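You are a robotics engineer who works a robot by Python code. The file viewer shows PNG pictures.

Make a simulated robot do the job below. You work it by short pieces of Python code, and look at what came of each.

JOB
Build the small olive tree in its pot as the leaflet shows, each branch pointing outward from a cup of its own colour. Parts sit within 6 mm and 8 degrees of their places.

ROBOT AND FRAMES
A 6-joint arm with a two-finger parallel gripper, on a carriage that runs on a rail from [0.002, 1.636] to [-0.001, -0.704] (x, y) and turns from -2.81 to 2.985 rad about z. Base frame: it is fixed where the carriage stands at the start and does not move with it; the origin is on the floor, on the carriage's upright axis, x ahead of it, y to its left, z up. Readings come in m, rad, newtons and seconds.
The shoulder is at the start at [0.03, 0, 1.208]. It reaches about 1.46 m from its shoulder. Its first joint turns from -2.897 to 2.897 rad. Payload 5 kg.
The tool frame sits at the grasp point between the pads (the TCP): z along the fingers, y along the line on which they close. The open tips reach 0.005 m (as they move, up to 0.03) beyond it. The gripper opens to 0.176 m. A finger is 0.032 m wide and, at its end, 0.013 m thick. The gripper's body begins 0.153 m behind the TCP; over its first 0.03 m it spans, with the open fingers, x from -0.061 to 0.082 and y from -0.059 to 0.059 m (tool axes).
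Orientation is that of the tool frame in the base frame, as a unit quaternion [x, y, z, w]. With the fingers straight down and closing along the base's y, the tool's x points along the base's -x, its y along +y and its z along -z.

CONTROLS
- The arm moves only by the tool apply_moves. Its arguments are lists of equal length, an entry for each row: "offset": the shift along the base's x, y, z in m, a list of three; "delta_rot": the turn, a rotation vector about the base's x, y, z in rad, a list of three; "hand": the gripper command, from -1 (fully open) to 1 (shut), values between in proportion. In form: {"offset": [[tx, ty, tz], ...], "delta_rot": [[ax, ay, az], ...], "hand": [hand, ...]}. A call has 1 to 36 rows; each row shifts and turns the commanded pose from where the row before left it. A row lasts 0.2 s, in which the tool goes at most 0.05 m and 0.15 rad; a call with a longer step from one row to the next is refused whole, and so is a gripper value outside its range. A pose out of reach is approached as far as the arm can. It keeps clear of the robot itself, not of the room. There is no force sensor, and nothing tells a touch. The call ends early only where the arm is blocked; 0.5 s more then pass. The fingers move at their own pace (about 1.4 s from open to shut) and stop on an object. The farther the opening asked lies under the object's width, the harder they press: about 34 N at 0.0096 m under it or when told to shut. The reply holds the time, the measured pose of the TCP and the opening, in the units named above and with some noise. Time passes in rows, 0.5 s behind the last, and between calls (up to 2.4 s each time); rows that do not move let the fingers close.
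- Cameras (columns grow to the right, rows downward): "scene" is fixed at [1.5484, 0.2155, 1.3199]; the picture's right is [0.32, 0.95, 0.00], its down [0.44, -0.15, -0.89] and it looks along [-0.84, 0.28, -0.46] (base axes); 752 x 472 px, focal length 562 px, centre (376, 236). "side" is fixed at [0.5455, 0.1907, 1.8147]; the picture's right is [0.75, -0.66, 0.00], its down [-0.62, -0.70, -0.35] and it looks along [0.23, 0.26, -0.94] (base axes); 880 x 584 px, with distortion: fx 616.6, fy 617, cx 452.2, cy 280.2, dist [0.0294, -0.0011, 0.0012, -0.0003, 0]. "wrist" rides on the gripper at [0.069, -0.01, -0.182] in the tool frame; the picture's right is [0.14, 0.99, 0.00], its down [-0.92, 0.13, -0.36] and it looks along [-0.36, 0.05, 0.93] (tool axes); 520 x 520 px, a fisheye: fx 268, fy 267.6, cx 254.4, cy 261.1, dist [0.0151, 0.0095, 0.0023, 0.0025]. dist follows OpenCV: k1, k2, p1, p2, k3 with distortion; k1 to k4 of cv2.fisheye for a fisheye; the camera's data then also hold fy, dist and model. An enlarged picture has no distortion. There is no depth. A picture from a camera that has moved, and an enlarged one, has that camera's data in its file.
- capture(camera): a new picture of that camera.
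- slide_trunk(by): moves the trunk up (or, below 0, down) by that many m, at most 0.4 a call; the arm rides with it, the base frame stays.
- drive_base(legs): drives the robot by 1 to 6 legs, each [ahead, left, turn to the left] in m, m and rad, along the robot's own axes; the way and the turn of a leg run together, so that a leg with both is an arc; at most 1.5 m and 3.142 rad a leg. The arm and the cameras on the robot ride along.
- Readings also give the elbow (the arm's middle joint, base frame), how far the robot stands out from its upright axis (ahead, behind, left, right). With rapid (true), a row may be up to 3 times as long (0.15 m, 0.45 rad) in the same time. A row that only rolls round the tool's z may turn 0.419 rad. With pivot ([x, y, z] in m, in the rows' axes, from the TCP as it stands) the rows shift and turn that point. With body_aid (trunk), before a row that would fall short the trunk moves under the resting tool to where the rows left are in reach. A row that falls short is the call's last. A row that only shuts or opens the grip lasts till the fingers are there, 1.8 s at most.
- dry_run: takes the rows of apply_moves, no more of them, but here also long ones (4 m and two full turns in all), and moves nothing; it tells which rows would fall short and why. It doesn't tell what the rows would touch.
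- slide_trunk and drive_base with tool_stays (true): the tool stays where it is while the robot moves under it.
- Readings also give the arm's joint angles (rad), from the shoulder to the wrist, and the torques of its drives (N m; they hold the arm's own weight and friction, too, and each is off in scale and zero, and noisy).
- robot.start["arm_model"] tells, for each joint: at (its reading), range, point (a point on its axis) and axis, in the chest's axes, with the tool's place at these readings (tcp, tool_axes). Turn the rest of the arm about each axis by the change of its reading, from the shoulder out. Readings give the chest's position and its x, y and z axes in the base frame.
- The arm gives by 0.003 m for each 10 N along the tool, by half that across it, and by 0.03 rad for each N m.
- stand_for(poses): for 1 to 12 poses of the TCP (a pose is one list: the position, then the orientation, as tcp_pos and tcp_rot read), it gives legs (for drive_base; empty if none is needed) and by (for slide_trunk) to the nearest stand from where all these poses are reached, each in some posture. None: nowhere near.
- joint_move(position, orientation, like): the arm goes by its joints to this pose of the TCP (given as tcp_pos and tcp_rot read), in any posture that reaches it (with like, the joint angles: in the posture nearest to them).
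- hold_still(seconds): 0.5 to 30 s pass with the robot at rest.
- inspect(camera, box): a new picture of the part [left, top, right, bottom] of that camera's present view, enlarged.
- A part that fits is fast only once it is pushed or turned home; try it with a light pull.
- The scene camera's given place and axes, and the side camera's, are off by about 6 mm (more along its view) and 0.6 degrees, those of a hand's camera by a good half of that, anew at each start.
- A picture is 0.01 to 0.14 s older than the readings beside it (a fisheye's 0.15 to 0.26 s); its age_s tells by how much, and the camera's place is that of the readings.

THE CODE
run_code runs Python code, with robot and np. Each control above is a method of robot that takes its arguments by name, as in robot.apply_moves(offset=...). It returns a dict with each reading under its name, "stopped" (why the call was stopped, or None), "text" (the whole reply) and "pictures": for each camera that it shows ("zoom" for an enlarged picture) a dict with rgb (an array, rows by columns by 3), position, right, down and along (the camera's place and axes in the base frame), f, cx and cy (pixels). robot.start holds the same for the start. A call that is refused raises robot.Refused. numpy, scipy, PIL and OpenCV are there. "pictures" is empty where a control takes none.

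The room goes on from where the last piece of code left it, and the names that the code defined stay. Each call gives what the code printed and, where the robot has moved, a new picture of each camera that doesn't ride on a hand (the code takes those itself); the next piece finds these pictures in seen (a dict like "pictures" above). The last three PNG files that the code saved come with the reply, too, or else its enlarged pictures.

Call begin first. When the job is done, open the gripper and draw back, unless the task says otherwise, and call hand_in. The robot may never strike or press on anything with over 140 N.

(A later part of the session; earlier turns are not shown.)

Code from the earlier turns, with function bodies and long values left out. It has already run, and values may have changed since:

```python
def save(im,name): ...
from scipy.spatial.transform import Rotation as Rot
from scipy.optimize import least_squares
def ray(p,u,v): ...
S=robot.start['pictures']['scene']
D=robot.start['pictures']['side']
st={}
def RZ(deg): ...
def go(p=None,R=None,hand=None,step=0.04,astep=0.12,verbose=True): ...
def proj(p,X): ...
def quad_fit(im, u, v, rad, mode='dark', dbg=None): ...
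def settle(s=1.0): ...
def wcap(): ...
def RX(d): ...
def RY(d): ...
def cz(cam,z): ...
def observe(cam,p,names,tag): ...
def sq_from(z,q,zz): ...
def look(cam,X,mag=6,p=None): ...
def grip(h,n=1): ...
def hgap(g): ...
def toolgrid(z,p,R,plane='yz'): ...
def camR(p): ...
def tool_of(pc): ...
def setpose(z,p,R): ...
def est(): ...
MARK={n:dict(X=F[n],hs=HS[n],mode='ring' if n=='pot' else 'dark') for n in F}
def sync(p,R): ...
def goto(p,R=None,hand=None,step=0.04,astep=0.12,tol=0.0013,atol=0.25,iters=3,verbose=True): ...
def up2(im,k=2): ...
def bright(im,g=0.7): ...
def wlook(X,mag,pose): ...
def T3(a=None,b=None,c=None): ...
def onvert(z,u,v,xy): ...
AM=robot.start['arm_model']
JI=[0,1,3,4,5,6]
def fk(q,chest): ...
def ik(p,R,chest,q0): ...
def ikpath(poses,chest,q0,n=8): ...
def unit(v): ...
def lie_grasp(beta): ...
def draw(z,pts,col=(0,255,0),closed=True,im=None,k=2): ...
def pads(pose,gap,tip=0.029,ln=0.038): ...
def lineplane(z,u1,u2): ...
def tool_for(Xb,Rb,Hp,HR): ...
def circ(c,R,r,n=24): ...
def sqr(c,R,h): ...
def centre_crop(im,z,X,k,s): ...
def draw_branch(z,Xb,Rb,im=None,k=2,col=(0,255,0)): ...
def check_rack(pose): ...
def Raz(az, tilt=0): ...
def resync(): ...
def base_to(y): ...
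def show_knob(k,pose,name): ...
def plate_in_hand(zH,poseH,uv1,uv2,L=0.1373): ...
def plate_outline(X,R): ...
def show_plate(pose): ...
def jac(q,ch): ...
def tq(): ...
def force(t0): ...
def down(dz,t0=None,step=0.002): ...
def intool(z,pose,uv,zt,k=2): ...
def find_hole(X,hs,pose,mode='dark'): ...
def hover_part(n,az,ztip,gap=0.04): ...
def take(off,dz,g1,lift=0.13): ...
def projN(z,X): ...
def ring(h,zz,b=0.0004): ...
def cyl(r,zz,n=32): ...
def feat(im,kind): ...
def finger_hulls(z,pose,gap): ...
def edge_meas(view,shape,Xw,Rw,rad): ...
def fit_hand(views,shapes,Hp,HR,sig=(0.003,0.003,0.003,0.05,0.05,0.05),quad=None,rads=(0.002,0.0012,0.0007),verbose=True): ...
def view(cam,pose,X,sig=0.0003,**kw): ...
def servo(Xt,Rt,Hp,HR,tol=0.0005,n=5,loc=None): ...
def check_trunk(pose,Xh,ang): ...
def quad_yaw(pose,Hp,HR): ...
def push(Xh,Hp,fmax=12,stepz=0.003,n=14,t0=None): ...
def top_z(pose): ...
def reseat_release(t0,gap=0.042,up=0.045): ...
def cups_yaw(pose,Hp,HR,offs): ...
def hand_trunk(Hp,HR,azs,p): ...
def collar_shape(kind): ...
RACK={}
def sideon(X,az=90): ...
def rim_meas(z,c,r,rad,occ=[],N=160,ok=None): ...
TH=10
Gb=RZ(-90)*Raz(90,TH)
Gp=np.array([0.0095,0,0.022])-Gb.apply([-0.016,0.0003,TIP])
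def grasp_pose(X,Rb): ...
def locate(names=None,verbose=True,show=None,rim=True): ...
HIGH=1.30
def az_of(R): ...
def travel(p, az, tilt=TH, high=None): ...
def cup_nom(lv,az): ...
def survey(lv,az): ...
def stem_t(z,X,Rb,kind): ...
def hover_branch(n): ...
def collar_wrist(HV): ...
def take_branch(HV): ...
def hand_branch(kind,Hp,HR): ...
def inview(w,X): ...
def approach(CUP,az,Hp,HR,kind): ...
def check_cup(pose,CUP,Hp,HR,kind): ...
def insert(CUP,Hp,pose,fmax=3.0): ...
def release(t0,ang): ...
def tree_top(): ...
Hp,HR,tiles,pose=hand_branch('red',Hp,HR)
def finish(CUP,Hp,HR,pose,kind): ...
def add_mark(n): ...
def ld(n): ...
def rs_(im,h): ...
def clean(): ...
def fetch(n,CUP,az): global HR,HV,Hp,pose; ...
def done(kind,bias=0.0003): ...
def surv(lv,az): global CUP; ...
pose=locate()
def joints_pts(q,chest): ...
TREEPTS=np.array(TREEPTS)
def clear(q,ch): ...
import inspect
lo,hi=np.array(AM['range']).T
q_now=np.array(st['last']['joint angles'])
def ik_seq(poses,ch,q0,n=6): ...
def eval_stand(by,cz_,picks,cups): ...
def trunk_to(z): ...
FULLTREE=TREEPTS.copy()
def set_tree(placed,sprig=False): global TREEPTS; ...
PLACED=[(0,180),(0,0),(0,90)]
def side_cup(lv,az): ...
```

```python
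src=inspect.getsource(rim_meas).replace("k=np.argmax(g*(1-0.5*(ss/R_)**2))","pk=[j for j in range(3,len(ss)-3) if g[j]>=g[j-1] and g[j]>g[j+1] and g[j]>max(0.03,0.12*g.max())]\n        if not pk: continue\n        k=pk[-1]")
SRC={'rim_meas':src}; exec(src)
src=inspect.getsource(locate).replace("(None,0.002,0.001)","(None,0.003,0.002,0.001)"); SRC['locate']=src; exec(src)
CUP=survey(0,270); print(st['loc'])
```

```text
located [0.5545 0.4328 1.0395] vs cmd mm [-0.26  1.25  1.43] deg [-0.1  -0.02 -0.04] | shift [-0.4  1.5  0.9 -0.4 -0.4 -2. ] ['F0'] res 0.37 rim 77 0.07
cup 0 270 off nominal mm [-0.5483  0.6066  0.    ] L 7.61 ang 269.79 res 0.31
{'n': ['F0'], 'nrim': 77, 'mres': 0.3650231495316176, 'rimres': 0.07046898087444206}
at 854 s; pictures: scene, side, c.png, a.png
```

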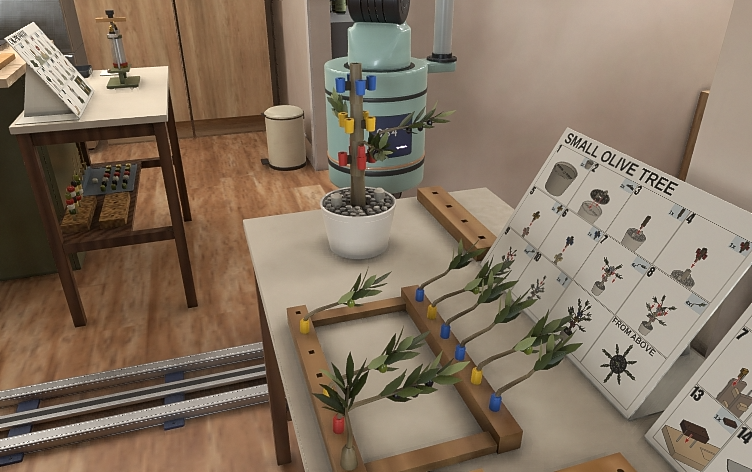

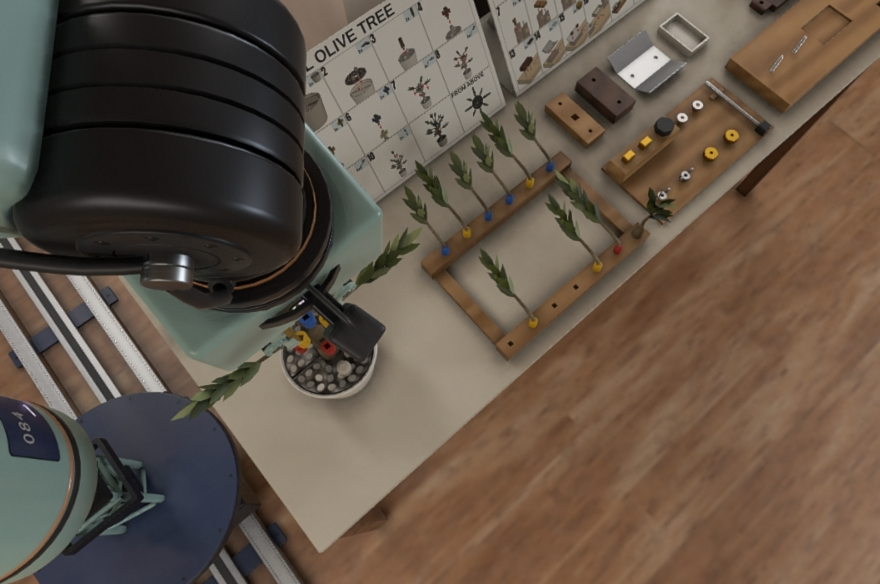

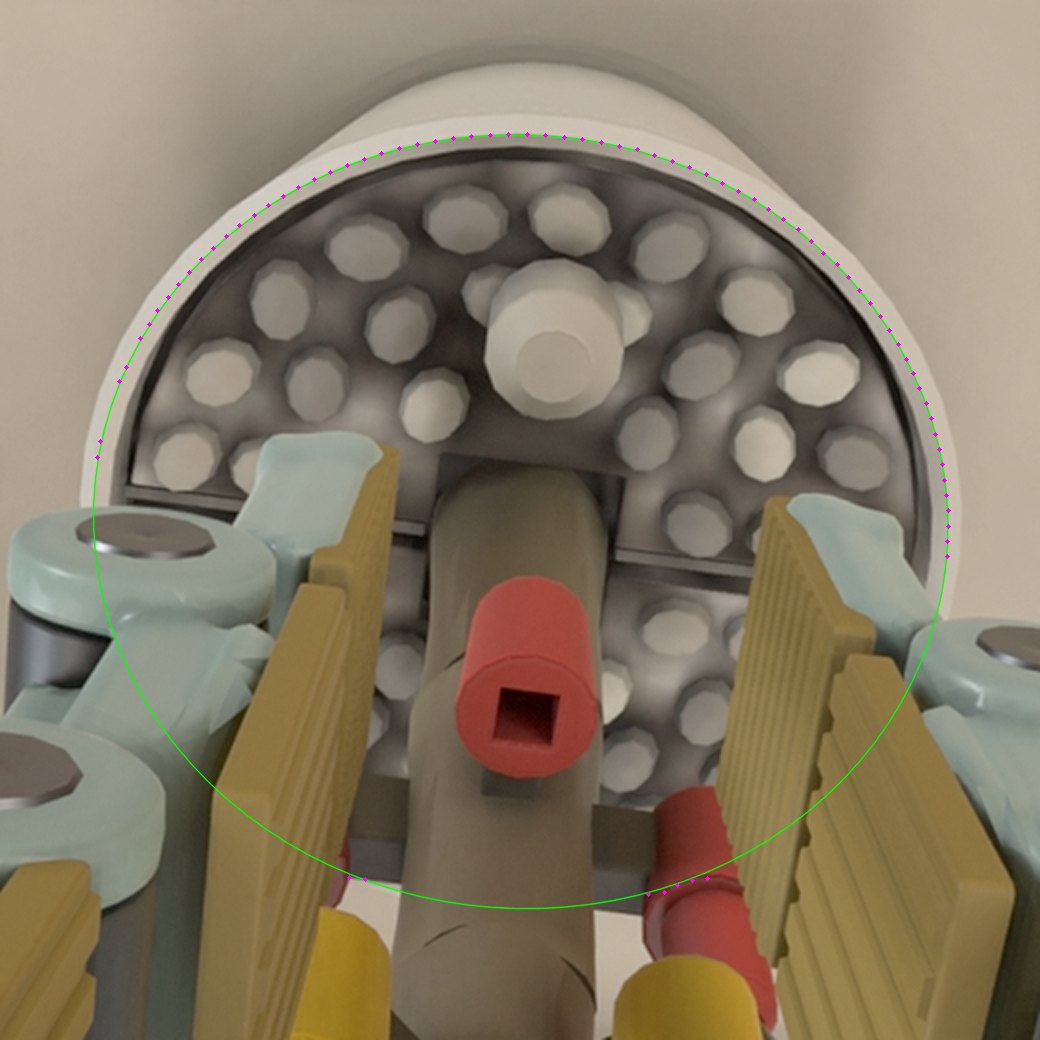

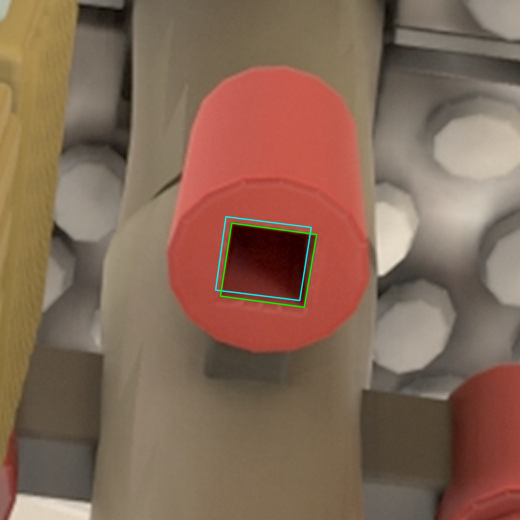

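```python
def take_branch(HV):
    X=collar_wrist(HV); d=HV['Rb'].inv().apply(X-HV['X']); assert np.abs(d).max()<0.004
    d[1]=0.5*(d[1]+HV['t']) if HV['ok'] else d[1]; d[2]=0
    p,R=grasp_pose(HV['X']+HV['Rb'].apply(d),HV['Rb']); sync(*HV['pose'])
    go(p+[0,0,0.010],R,step=0.008,verbose=False); settle(0.9); po=locate(verbose=False); print('pre-grasp err',np.round((po[0]-st['p'])*1000,1)); sync(*po)
    go(p,R,step=0.004,verbose=False); settle(0.8); po=locate(verbose=False); e=po[0]-p; print('grasp err',np.round(e*1000,1))
    if np.abs(e).max()>0.0012: sync(*po); go(p,R,verbose=False); settle(0.8)
    t0=tq(); grip(hgap(0.010)); grip(1); r=settle(0.7); pe,Re,w=est(); print('gap',r['finger_gap'],'F',force(t0),'err',(pe-p)*1000)
    assert 0.004<r['finger_gap']<0.009
    for i in range(3):
        go(st['p']+HV['Rb'].apply([0,0,0.009]),step=0.003,verbose=False); settle(0.5); f=force(t0); print('  pull F',f); assert abs(f[2])<8
    go(st['p']+[0,0,0.04],step=0.015,verbose=False); go([st['p'][0],st['p'][1],1.06],step=0.03,verbose=False)
    return -Gb.inv().apply(Gp),Gb.inv()
set_tree(PLACED); eval_stand(0.72,1.2,['F5'],[])
HV=hover_branch('F5'); r=st['last']; print(r['elbow'],clear(r['joint angles'],r['chest position']))
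save(wcap()['rgb'],'w.png')
```

```text
0.72 1.2 F5 0.77/1.00/0.10
 located [1.0523 0.361  0.862 ] vs cmd mm [-0.08 -1.6   1.21] deg [ 0.12 -0.21 -0.27] | shift [-0.7 -0.4  1.  -0.2  0.9  0.2] ['F0'] res 0.07 rim 0 0.00
stem t -0.62 mm yaw -0.71 width 5.00 res 0.07
[0.6378, 0.55, 1.3711] 0.1149787002846248
at 869 s; pictures: scene, side, a.png, w.png
```

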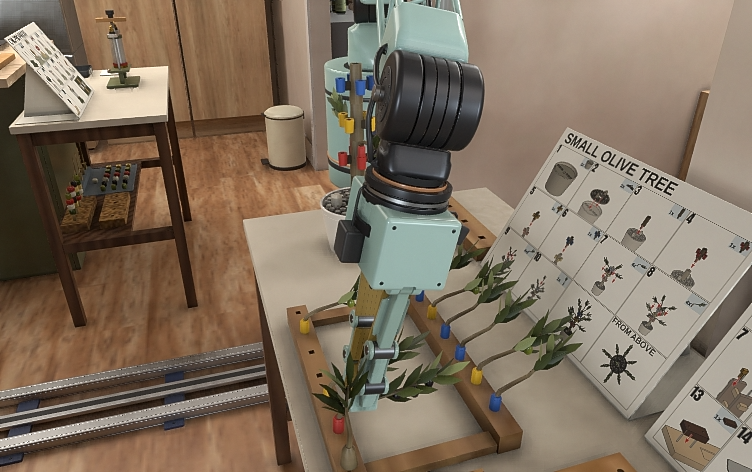

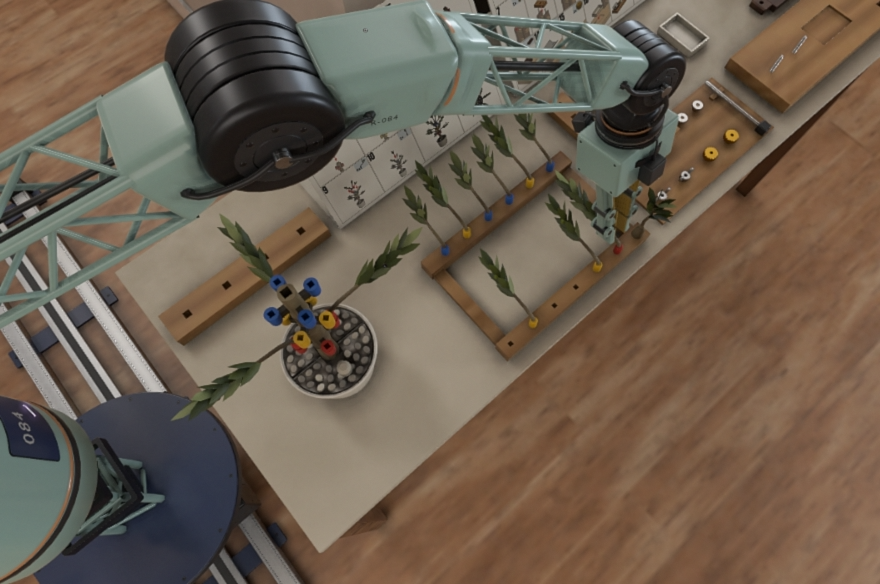

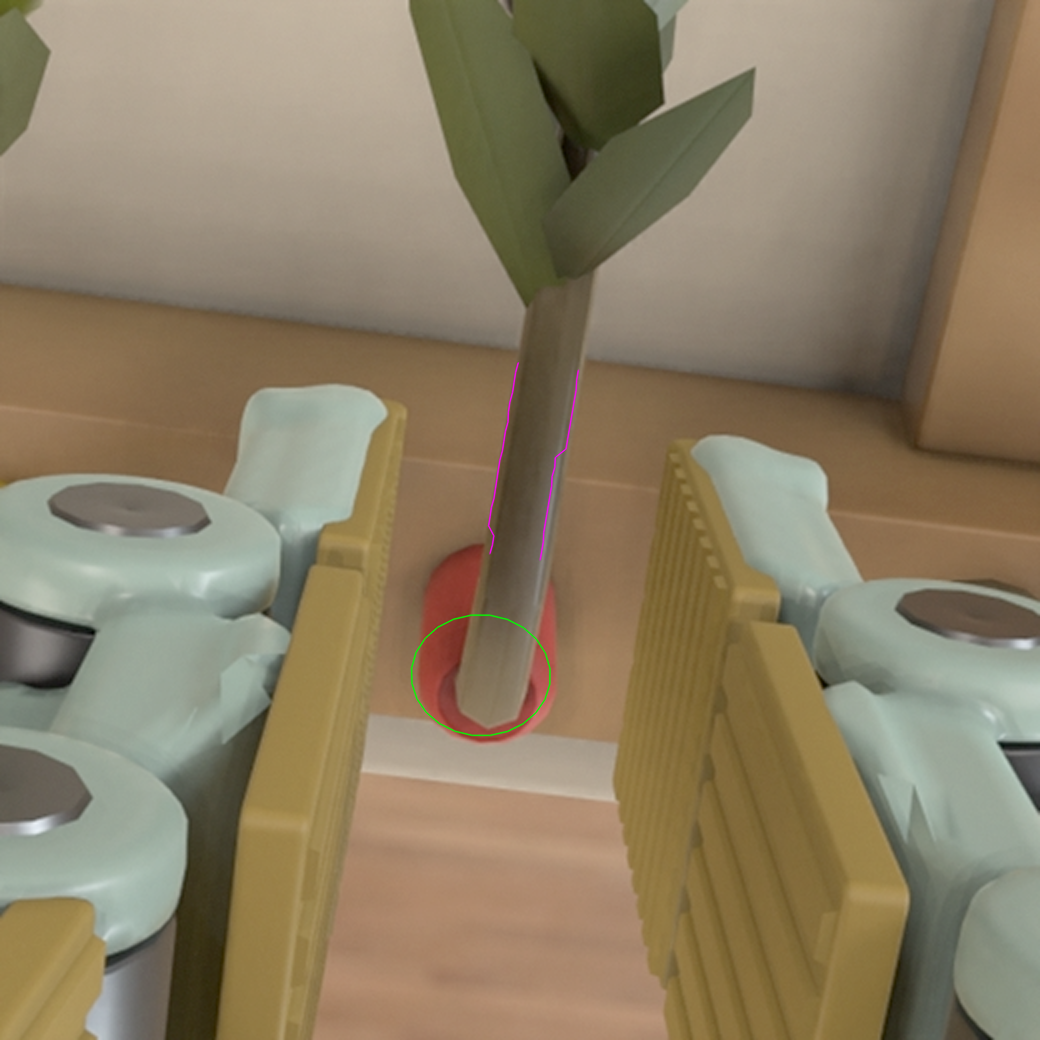

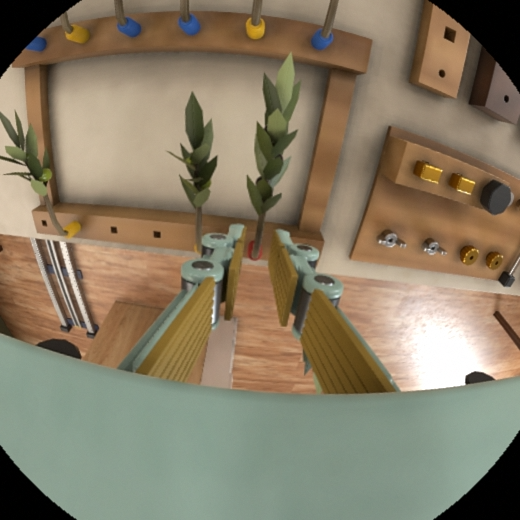

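```python
clean(); X=np.array([1.08,0.34,0.88])
save(np.hstack([rs_(bright(look('side',X)['rgb']),600),rs_(bright(look('scene',X,4)['rgb']),600)]),'b.png')
```

```text
at 869 s; pictures: b.png
```

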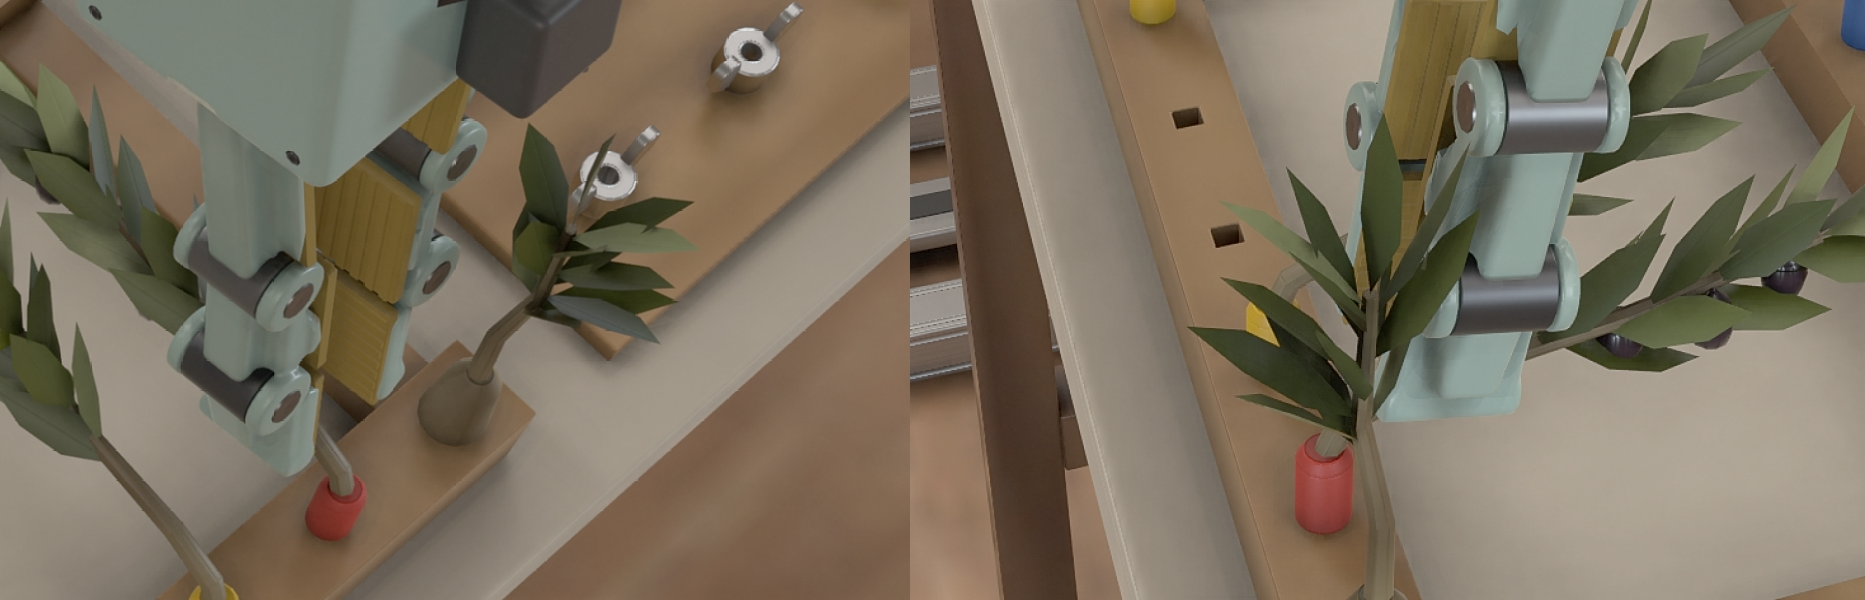

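```python
def fetch2(kind,az):
    global Hp,HR,pose
    Hp,HR=take_branch(HV); Hp,HR,tiles,pose=hand_branch(kind,Hp,HR)
    pose,_=approach(CUP,az,Hp,HR,kind); b=ld('b.png'); clean()
    save(np.hstack([np.vstack([rs_(tiles[0][60:420,140:340],240),rs_(tiles[1][60:420,140:340],240)]),rs_(b,480)]),'pre.png')
fetch2('red',270)
```

```text
collar off mm [-0.9208 -0.7894 -0.2611]
pre-grasp err [-0.8  0.9 -0.3]
grasp err [ 1.  -0.7  0.4]
gap 0.0063 F [-0.2 -0.1  0.1] err [ 1.691  -0.5116 -0.7284]
  pull F [-0.3  0.1  0.1]
  pull F [ 0.2 -0.6  0.1]
  pull F [ 0.1  0.1 -0.2]
 located [0.8017 0.5876 1.0643] vs cmd mm [ 1.98 -2.44 -1.98] deg [-0.1   0.55 -0.39] | shift [-1.3 -0.4 -0.5  0.6  0.6  0.5] ['b1', 'b2', 'b3'] res 0.20 rim 119 0.05
fit d mm [1.59 0.09 1.34] deg [ 0.72 -0.19  0.12] sd [0.13 0.14 0.16] [0.1  0.08 0.17] view shifts [[-0.1, -0.1, -0.1], [0.1, 0.2, 0.1]] n [142, 99] med res mm 0.106
 view gap [-0.2  -0.3  -0.16] gap 0.0063
  servo err mm [-1.41  1.24 -0.18] deg [ 0.21  0.03 -0.2 ]
  servo err mm [ 0.71  0.47 -0.56] deg [ 0.08 -0.31  0.33]
  servo err mm [ 0.44  0.24 -0.89] deg [-0.19  0.26 -0.2 ]
  servo err mm [-0.86 -0.33 -0.8 ] deg [-0.21  0.29 -0.19]
  servo err mm [ 0.22  0.5  -0.96] deg [ 0.07 -0.33  0.32]
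  servo err mm [-0.34  0.23 -0.7 ] deg [ 0.24  0.15 -0.17]
{'n': ['F0'], 'nrim': 74, 'mres': 0.33454254761273916, 'rimres': 0.07175198625269559}
at 910 s; pictures: scene, side, pre.png
```

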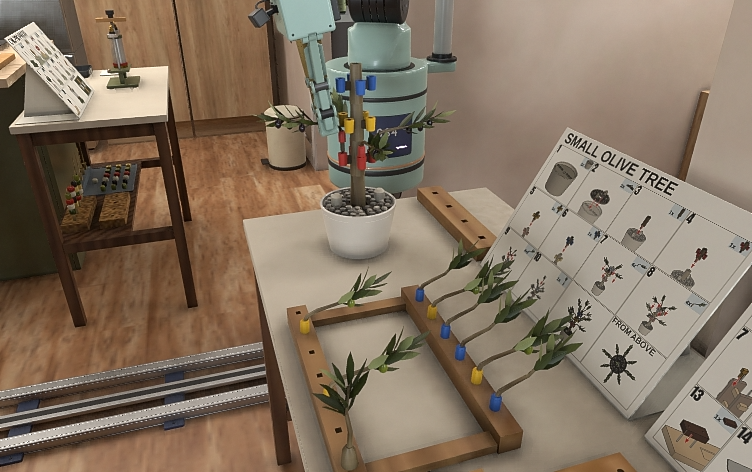

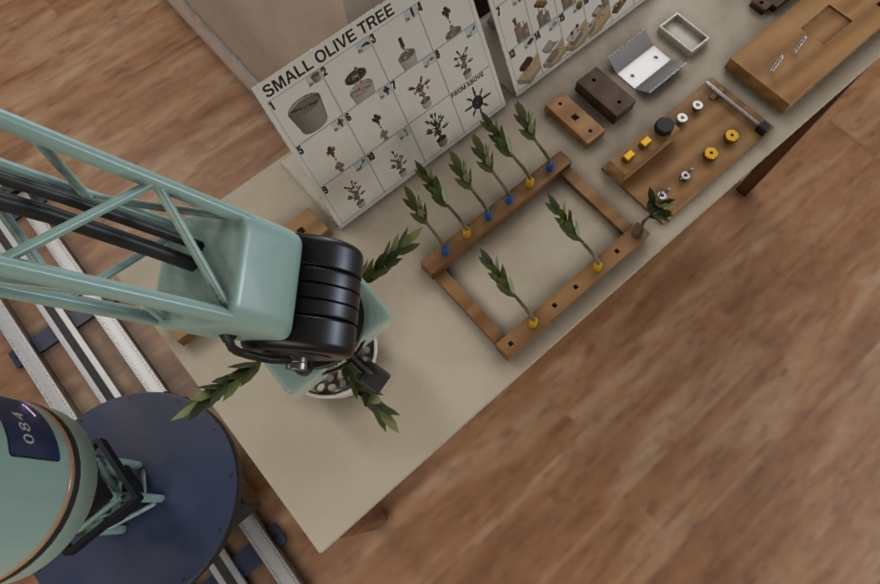

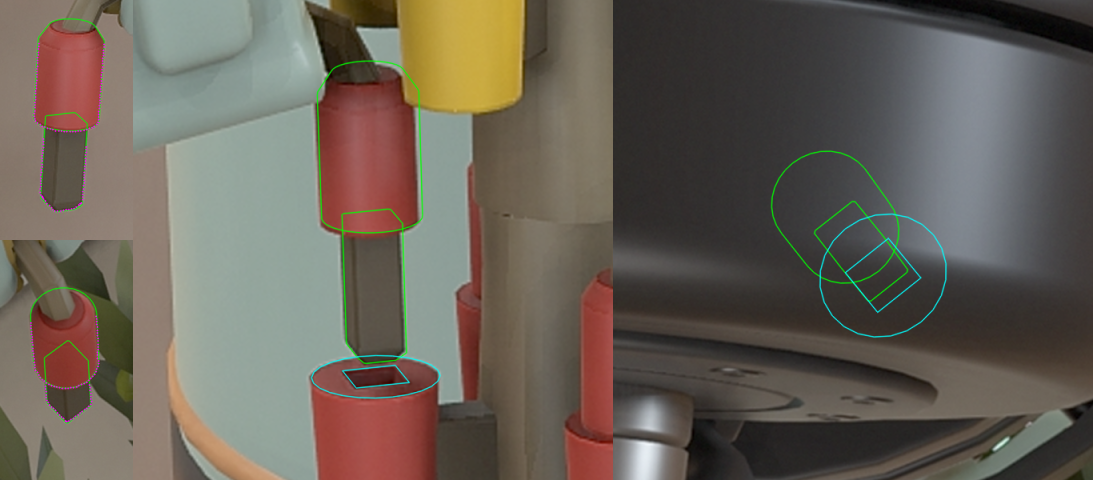

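```python
t1=done('red',bias=0.0002); PLACED.append((0,270)); set_tree(PLACED)
t2=surv(1,45); print(st['loc']); save(np.hstack([t1,t2]),'o.png')
```

```text
20.3:[-0.3, -0.2, 0.9] 17.8:[0.0, -0.1, -0.5] 15.3:[0.4, -0.1, -0.1] 12.8:[0.2, -0.1, 0.1] 10.3:[-0.3, -0.3, 0.6] 7.8:[0.1, -0.1, -0.4] 5.3:[0.1, -0.1, -0.0] 2.8:[0.2, -0.1, -0.7] 1.6:[0.2, 0.2, -0.1] 0.4:[-0.2, 0.1, -0.1] -0.8:[0.0, -0.2, 1.5] -2.0:[0.1, -0.4, 2.6]
seat off mm [0.7655 0.251  0.0778]
release F [ 0.1  0.3 -0.2] [-0.1  0.2  0.3]
top hole not seen
 located [0.6019 0.5535 1.1094] vs cmd mm [-1.78  0.2   1.31] deg [0.04 0.12 0.13] | shift [-2.  -0.3  0.5 -0.6  0.8  0.2] ['b1', 'b2', 'b3', 'b0', 'F0'] res 0.28 rim 96 0.05
cup 1 45 off nominal mm [0.3226 0.3215 0.    ] L 7.52 ang 44.35 res 0.42
{'n': ['b1', 'b2', 'b3', 'b0', 'F0'], 'nrim': 96, 'mres': 0.28144008919132635, 'rimres': 0.047849076006626926}
at 946 s; pictures: scene, side, o.png
```

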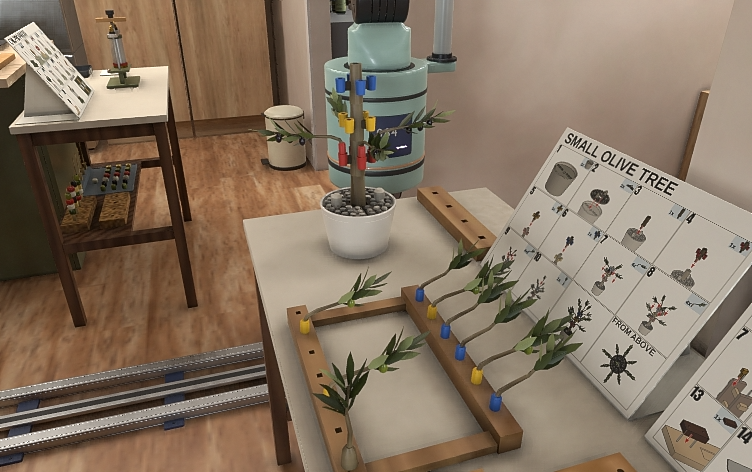

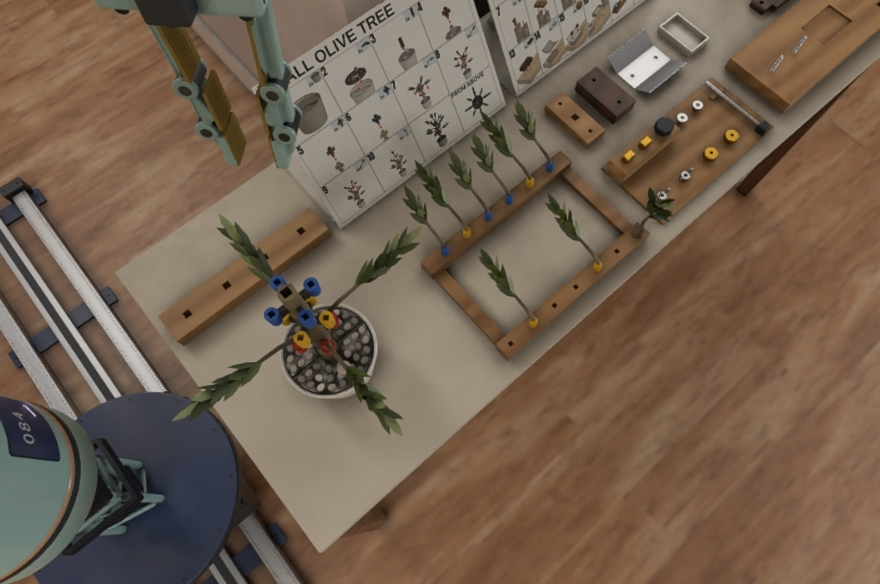

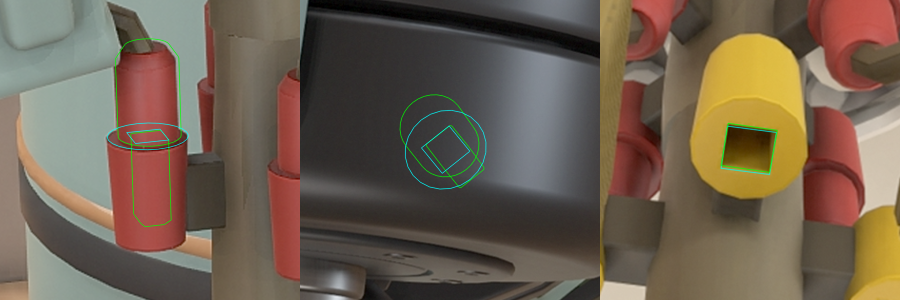

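```python
tree_top()
for n in('F2','F3','F5'): MARK[n]=dict(X=RACK[n]['X']+[0,-0.0001,-0.0003],hs=0.00393,mode='dark')
for n in ('F2','F3','F5'):
    X=MARK[n]['X']; z=look('side',X); u,v=proj(z,X); o=quad_fit(z['rgb'],u,v,0.00393*z['f']/((X-z['position'])@z['along']))
    if o: c,L,a=sq_from(z,o['q'],X[2]); print(n,np.round((c-X[:2])*1000,2),L,o['res'])
X=MARK['F0']['X']; z=look('side',X); u,v=proj(z,X); o=quad_fit(z['rgb'],u,v,0.00393*z['f']/((X-z['position'])@z['along'])); print('F0',np.round((sq_from(z,o['q'],X[2])[0]-X[:2])*1000,2))
MK2={n:MARK.pop(n) for n in('F2','F3','F5')}
fetch('F4',CUP,45)
```

```text
tree top off mm [ 0.69 -0.24] ang 0.04
F2 [-0.36  0.44] 0.007904172273667616 0.09864599212882685
F3 [-0.5   0.27] 0.007913862078600122 0.12222351589445617
F5 [-0.7   0.09] 0.007880638015516939 0.11738980504885187
F0 [-0.18  0.58]
 located [0.9986 0.3624 0.8611] vs cmd mm [-1.75 -0.15  0.24] deg [0.02 0.13 0.2 ] | shift [-1.2 -0.2  1.1 -0.1  0.9 -0. ] ['F0'] res 0.09 rim 0 0.00
stem t 0.98 mm yaw -1.62 width 4.90 res 0.07
collar off mm [-0.2893  0.4174 -0.0642]
pre-grasp err [0.2 0.4 0.3]
grasp err [ 1.2 -0.1  1.2]
gap 0.0063 F [-0.2 -0.1  0.1] err [ 2.1824 -0.3019  0.1738]
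  pull F [-0.5 -0.3  0.7]
  pull F [0.8 0.1 0.7]
  pull F [-0.5  0.2  0.3]
 located [0.8009 0.5894 1.0653] vs cmd mm [ 1.25 -0.63 -1.05] deg [0.1  0.04 0.24] | shift [-2.  -0.2 -0.   0.2  1.4  0.4] ['b1', 'b2', 'b3'] res 0.19 rim 119 0.05
fit d mm [ 0.71 -0.25  0.57] deg [ 0.53 -0.14  0.09] sd [0.13 0.14 0.16] [0.11 0.08 0.17] view shifts [[-0.1, -0.1, -0.0], [0.1, 0.1, 0.0]] n [142, 98] med res mm 0.081
 view gap [-0.12 -0.15 -0.1 ] gap 0.0063
  servo err mm [-1.68  0.58  2.42] deg [-0.17  0.46 -0.22]
  servo err mm [-0.13 -0.01  0.08] deg [ 0.2  -0.2   0.27]
  servo err mm [-0.12 -0.03  0.1 ] deg [ 0.2  -0.2   0.27]
  servo err mm [-0.46  0.   -0.81] deg [-0.29 -0.04 -0.24]
  servo err mm [-0.22  0.4  -0.59] deg [ 0.17 -0.19 -0.24]
  servo err mm [-0.28 -0.21 -0.6 ] deg [-0.29 -0.07  0.27]
{'n': ['b2', 'b3', 'b0', 'F0'], 'nrim': 88, 'mres': 0.27254086812461525, 'rimres': 0.05316081183403496}
at 991 s; pictures: scene, side, pre.png
```

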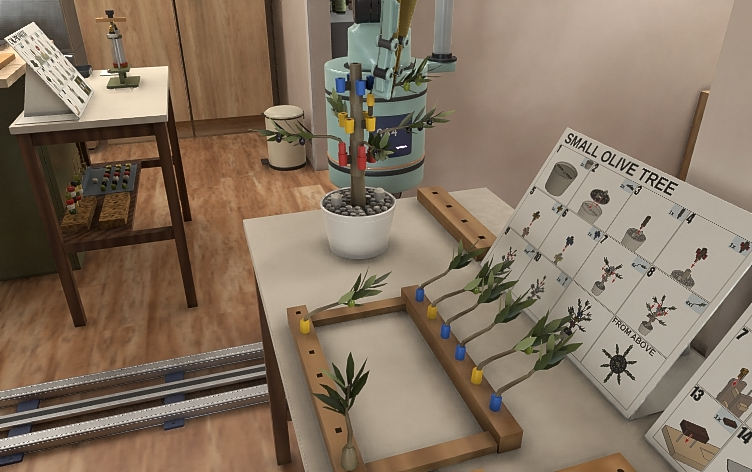

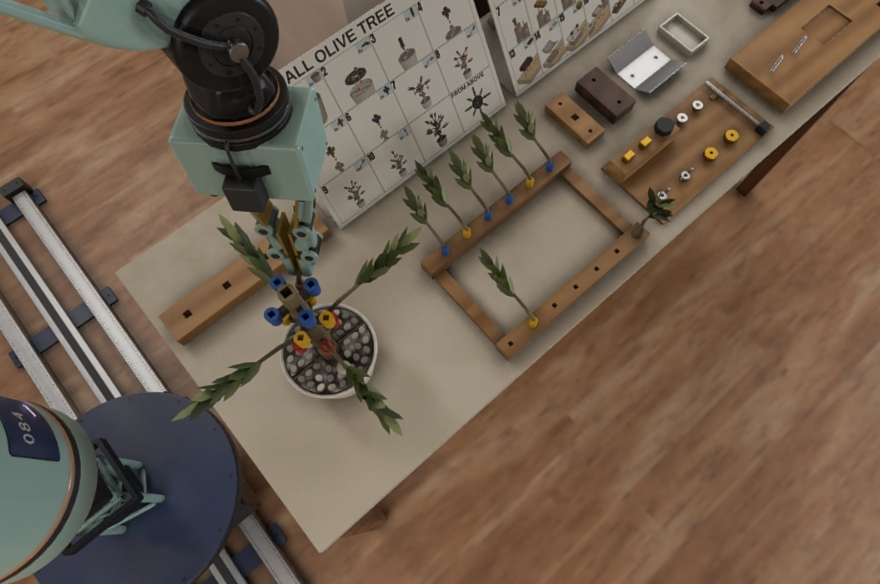

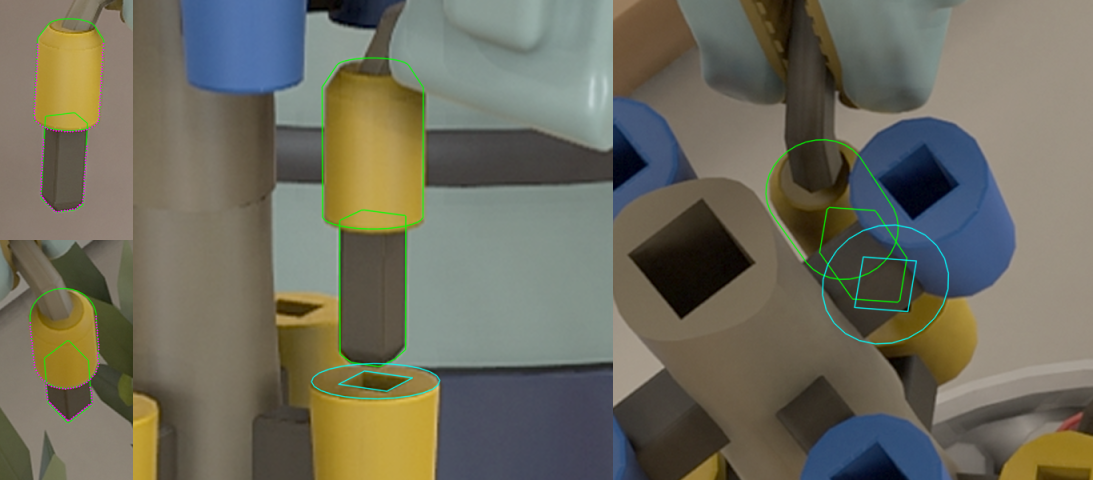

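```python
t1=done('yel',bias=0.0); PLACED.append((1,45)); set_tree(PLACED)
t2=surv(1,225); print(st['loc']); save(np.hstack([t1,t2]),'o.png')
```

```text
20.4:[0.1, -0.5, -0.7] 17.9:[0.2, -0.0, -0.3] 15.4:[-0.2, -0.0, 0.3] 12.9:[0.1, -0.3, -0.2] 10.4:[-0.1, 0.1, 0.2] 7.9:[-0.1, -0.1, 0.4] 5.4:[0.2, -0.0, -0.3] 2.9:[0.2, -0.0, -0.6] 1.7:[0.2, -0.1, -0.3] 0.5:[-0.1, 0.0, 0.2] -0.7:[0.1, 0.1, 0.3] -1.9:[0.5, 0.2, 1.4] -3.1:[0.2, 0.2, 2.8]
seat off mm [ 0.938   0.2229 -0.2183]
release F [-0.1  0.6  1.7] [ 0.1  0.2 -0. ]
tree top off mm [0.82 0.09] ang -0.62
 located [0.5052 0.4532 1.1089] vs cmd mm [0.89 1.38 0.78] deg [ 0.07 -0.15 -0.16] | shift [-0.4  0.2  0.6 -0.2  0.3 -0.9] ['b1', 'b0', 'F0'] res 0.55 rim 96 0.04
cup 1 225 off nominal mm [0.0807 1.1436 0.    ] L 7.62 ang 224.23 res 0.14
{'n': ['b1', 'b0', 'F0'], 'nrim': 96, 'mres': 0.5455672317994867, 'rimres': 0.04222460576205933}
at 1027 s; pictures: scene, side, o.png
```

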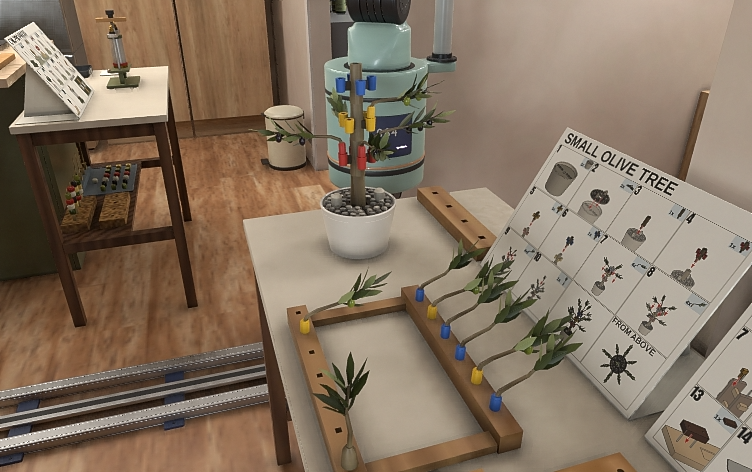

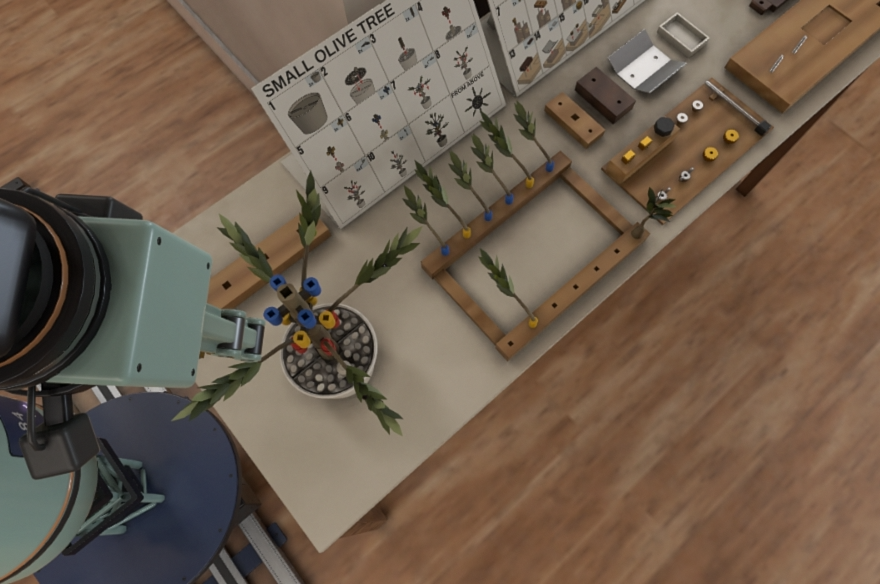

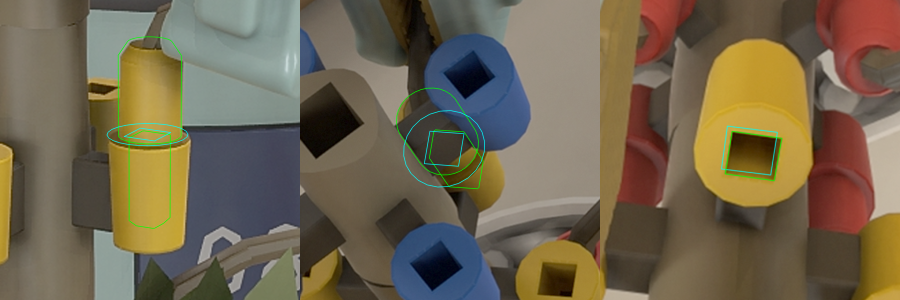

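```python
Sz,Dz=cz('scene',S),cz('side',D)
def tri2(a,b):
    s=least_squares(lambda X:np.concatenate([proj(Sz,X)-np.array(a),proj(Dz,X)-np.array(b)]),[0.8,0.6,0.9]); return np.round(s.x,3),np.round(s.fun,1)
print('TL',tri2((568,127),(253,87))); print('BR',tri2((632,417),(513,103)))
def onz(z,uv,h): return np.round(np.append(least_squares(lambda x:proj(z,np.append(x,h))-np.array(uv),[0.8,0.6]).x,h),3)
print('BL',onz(Dz,(338,228),0.775))
print('red0 tip',[onz(Dz,(421,229),h) for h in(1.02,1.04,1.06)])
print('red270 tip',tri2((251,130),(402,434)),'red90',tri2((456,110),(220,215)),'yel45',tri2((428,74),(311,171)))
print('B4 tip',tri2((563,320),(506,130)),'B5',tri2((583,344),(516,101)))
```

```text
TL (array([0.713, 0.852, 1.028]), array([ 0.2, -0.2,  0.1,  0.2]))
BR (array([1.138, 0.695, 0.779]), array([-1.4,  0.8, -0.9, -2.4]))
BL [0.706 0.703 0.775]
red0 tip [array([0.755, 0.505, 1.02 ]), array([0.749, 0.497, 1.04 ]), array([0.744, 0.489, 1.06 ])]
red270 tip (array([0.555, 0.305, 1.027]), array([-1.5,  0.4, -0.7, -0.9])) red90 (array([0.555, 0.703, 1.03 ]), array([-0.8,  0.5, -0.2, -0.6])) yel45 (array([0.67 , 0.604, 1.134]), array([ 6.2, -3.6,  1.9,  5. ]))
B4 tip (array([1.041, 0.632, 0.874]), array([ -7.4,   4. ,  -4.4, -10.5])) B5 (array([1.087, 0.642, 0.873]), array([ 0.6, -0.4,  0.4,  1. ]))
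at 1027 s; pictures: none, as the robot has not moved
```

```python
HV=hover_branch('B4'); r=st['last']; print(r['elbow'],clear(r['joint angles'],r['chest position']),HV['ok'])
assert abs(HV['t'])<0.003
fetch2('yel',225)
```

```text
located [1.0278 0.5615 0.8602] vs cmd mm [ 1.32 -0.86 -0.63] deg [-0.01 -0.18 -0.16] | shift [0. 0. 0. 0. 0. 0.] [] res 0.00 rim 0 0.00
stem t -1.67 mm yaw -0.50 width 4.70 res 0.03
[0.6313, 0.6673, 1.4434] 0.13153555475442757 False
collar off mm [ 0.5724 -2.3371 -0.2604]
pre-grasp err [-1.6  0.1  0.5]
grasp err [-1.1 -1.  -0.4]
gap 0.0063 F [-0.1 -0.2 -0. ] err [-1.138  -1.0099 -0.4758]
  pull F [-0.3 -0.2 -0.2]
  pull F [0.1 0.3 0.1]
  pull F [-0.2  0.2 -0.4]
Traceback (most recent call last):
  File "code93", line 3, in <module>
    fetch2('yel',225)
    ~~~~~~^^^^^^^^^^^
  File "code88", line 3, in fetch2
    Hp,HR=take_branch(HV); Hp,HR,tiles,pose=hand_branch(kind,Hp,HR)
                                            ~~~~~~~~~~~^^^^^^^^^^^^
  File "code67", line 18, in hand_branch
    p,R=grasp_pose(STN,RZ(90)); go(p,R,step=0.03,verbose=False); settle(1.2); pose=locate(); X=pose[0]+pose[1].apply(Hp)
                                                                                   ~~~~~~^^
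  File "code13", line 5, in sq_from
    Pq=np.array([onz(z,u+0.5,v+0.5,zz) for u,v in q])[:,:2]
                 ~~~^^^^^^^^^^^^^^^^^^
TypeError: onz() takes 3 positional arguments but 4 were given
at 1055 s; pictures: scene, side, a.png
```

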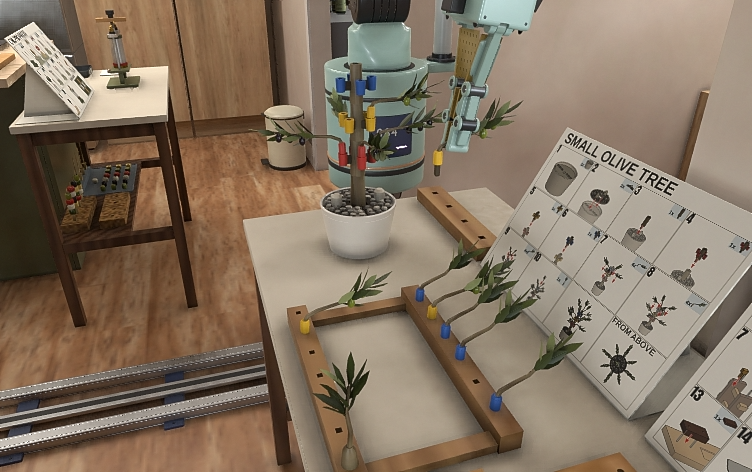

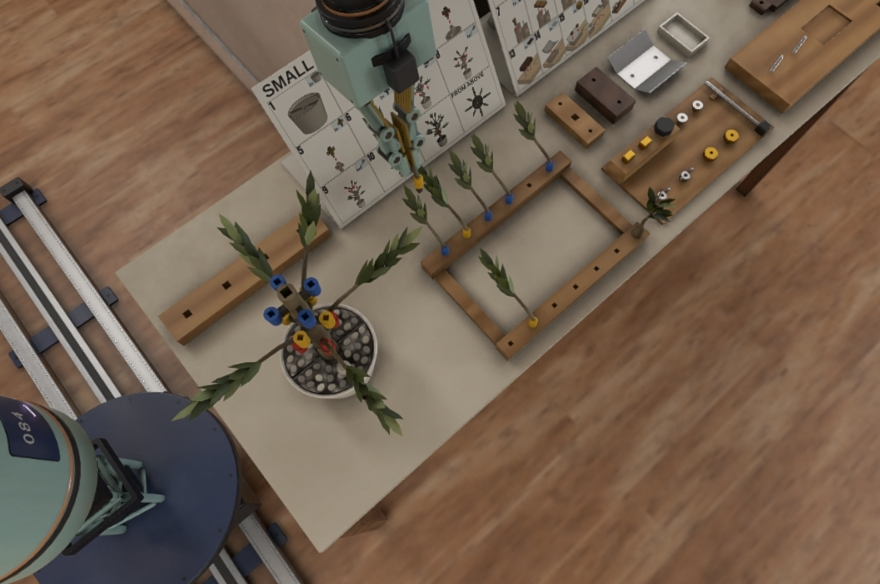

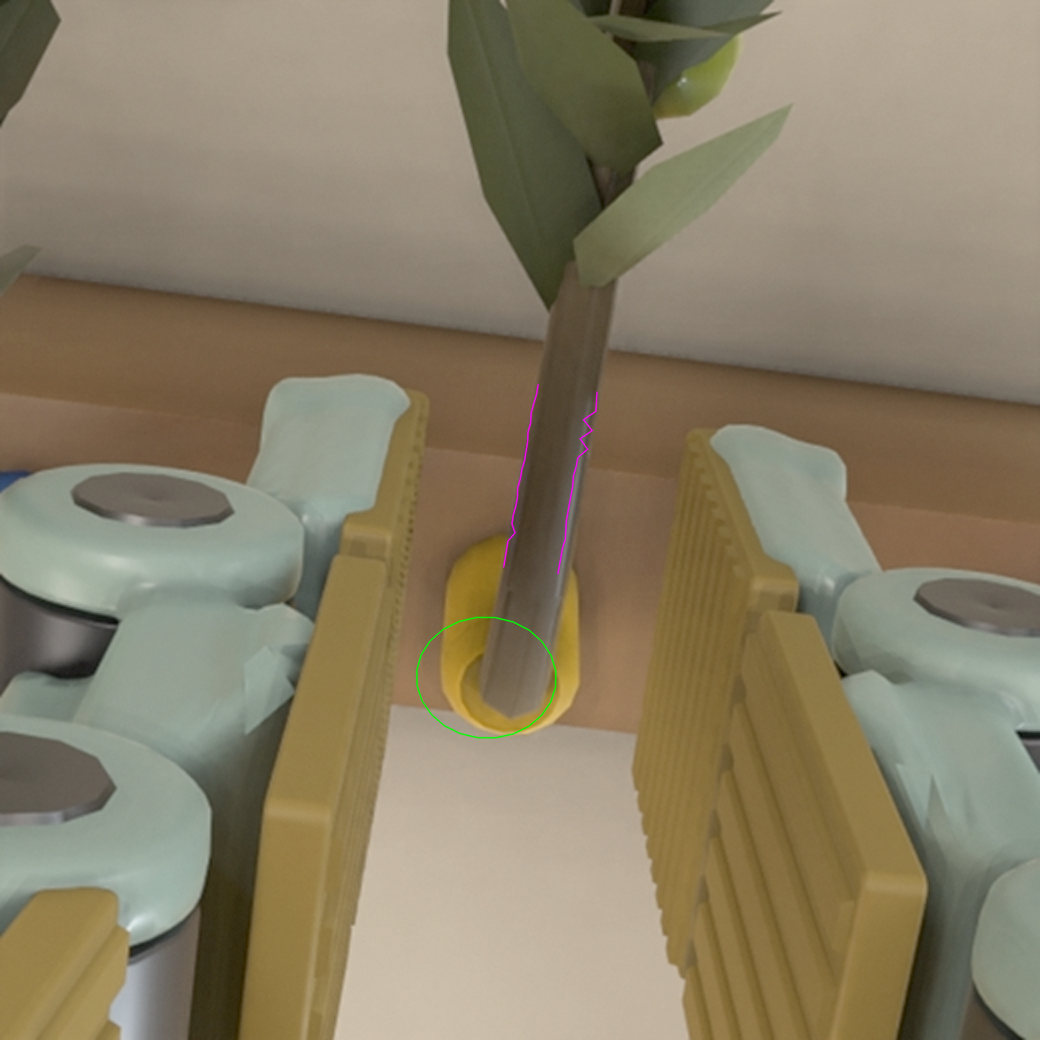

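```python
import linecache,re
found=[]
for k,v in linecache.cache.items():
    if str(k).startswith('code') and len(v)>2:
        t=''.join(v[2])
        for nm in('onz','tri2'):
            m=re.search(r'^def %s\(.*?(?=^\S)'%nm,t+'\nX',re.S|re.M)
            if m: found.append((k,nm,m.group(0)))
for f in found: print(f[0],f[2])
```

```text
code6 def onz(p,u,v,z):
    o,d=ray(p,u,v); return o+d*(z-o[2])/d[2]

code92 def onz(z,uv,h): return np.round(np.append(least_squares(lambda x:proj(z,np.append(x,h))-np.array(uv),[0.8,0.6]).x,h),3)

code92 def tri2(a,b):
    s=least_squares(lambda X:np.concatenate([proj(Sz,X)-np.array(a),proj(Dz,X)-np.array(b)]),[0.8,0.6,0.9]); return np.round(s.x,3),np.round(s.fun,1)
at 1055 s; pictures: none, as the robot has not moved
```

```python
def onz(p,u,v,z):
    o,d=ray(p,u,v); return o+d*(z-o[2])/d[2]
Hp,HR=-Gb.inv().apply(Gp),Gb.inv()
def fetch3(kind,az):
    global Hp,HR,pose
    Hp,HR,tiles,pose=hand_branch(kind,Hp,HR)
    pose,_=approach(CUP,az,Hp,HR,kind); b=ld('b.png'); clean()
    save(np.hstack([np.vstack([rs_(tiles[0][60:420,140:340],240),rs_(tiles[1][60:420,140:340],240)]),rs_(b,480)]),'pre.png')
fetch3('yel',225)
```

```text
located [0.7974 0.5902 1.0668] vs cmd mm [-2.31  0.17  0.45] deg [ 0.04  0.2  -0.05] | shift [-1.5 -0.7  0.2 -0.1  0.6 -0.6] ['b1', 'b2', 'b3'] res 0.19 rim 119 0.06
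fit d mm [ 0.38 -0.28  0.27] deg [ 0.53 -0.09  0.1 ] sd [0.13 0.14 0.16] [0.11 0.08 0.17] view shifts [[-0.1, -0.1, -0.0], [0.1, 0.1, 0.0]] n [142, 99] med res mm 0.085
 view gap [-0.13 -0.14 -0.06] gap 0.0063
  servo err mm [0.72 1.52 1.01] deg [-0.05  0.29 -0.09]
  servo err mm [ 0.09 -0.99 -0.41] deg [-0.22 -0.18 -0.09]
  servo err mm [ 0.26  0.3  -0.41] deg [ 0.43  0.13 -0.09]
  servo err mm [-0.34 -0.33 -0.78] deg [-0.22 -0.19  0.42]
  servo err mm [-0.15 -0.42 -0.77] deg [-0.23 -0.18 -0.09]
{'n': ['b1', 'b0', 'F0'], 'nrim': 80, 'mres': 0.4559410604864007, 'rimres': 0.07833414872599997}
at 1077 s; pictures: scene, side, pre.png
```

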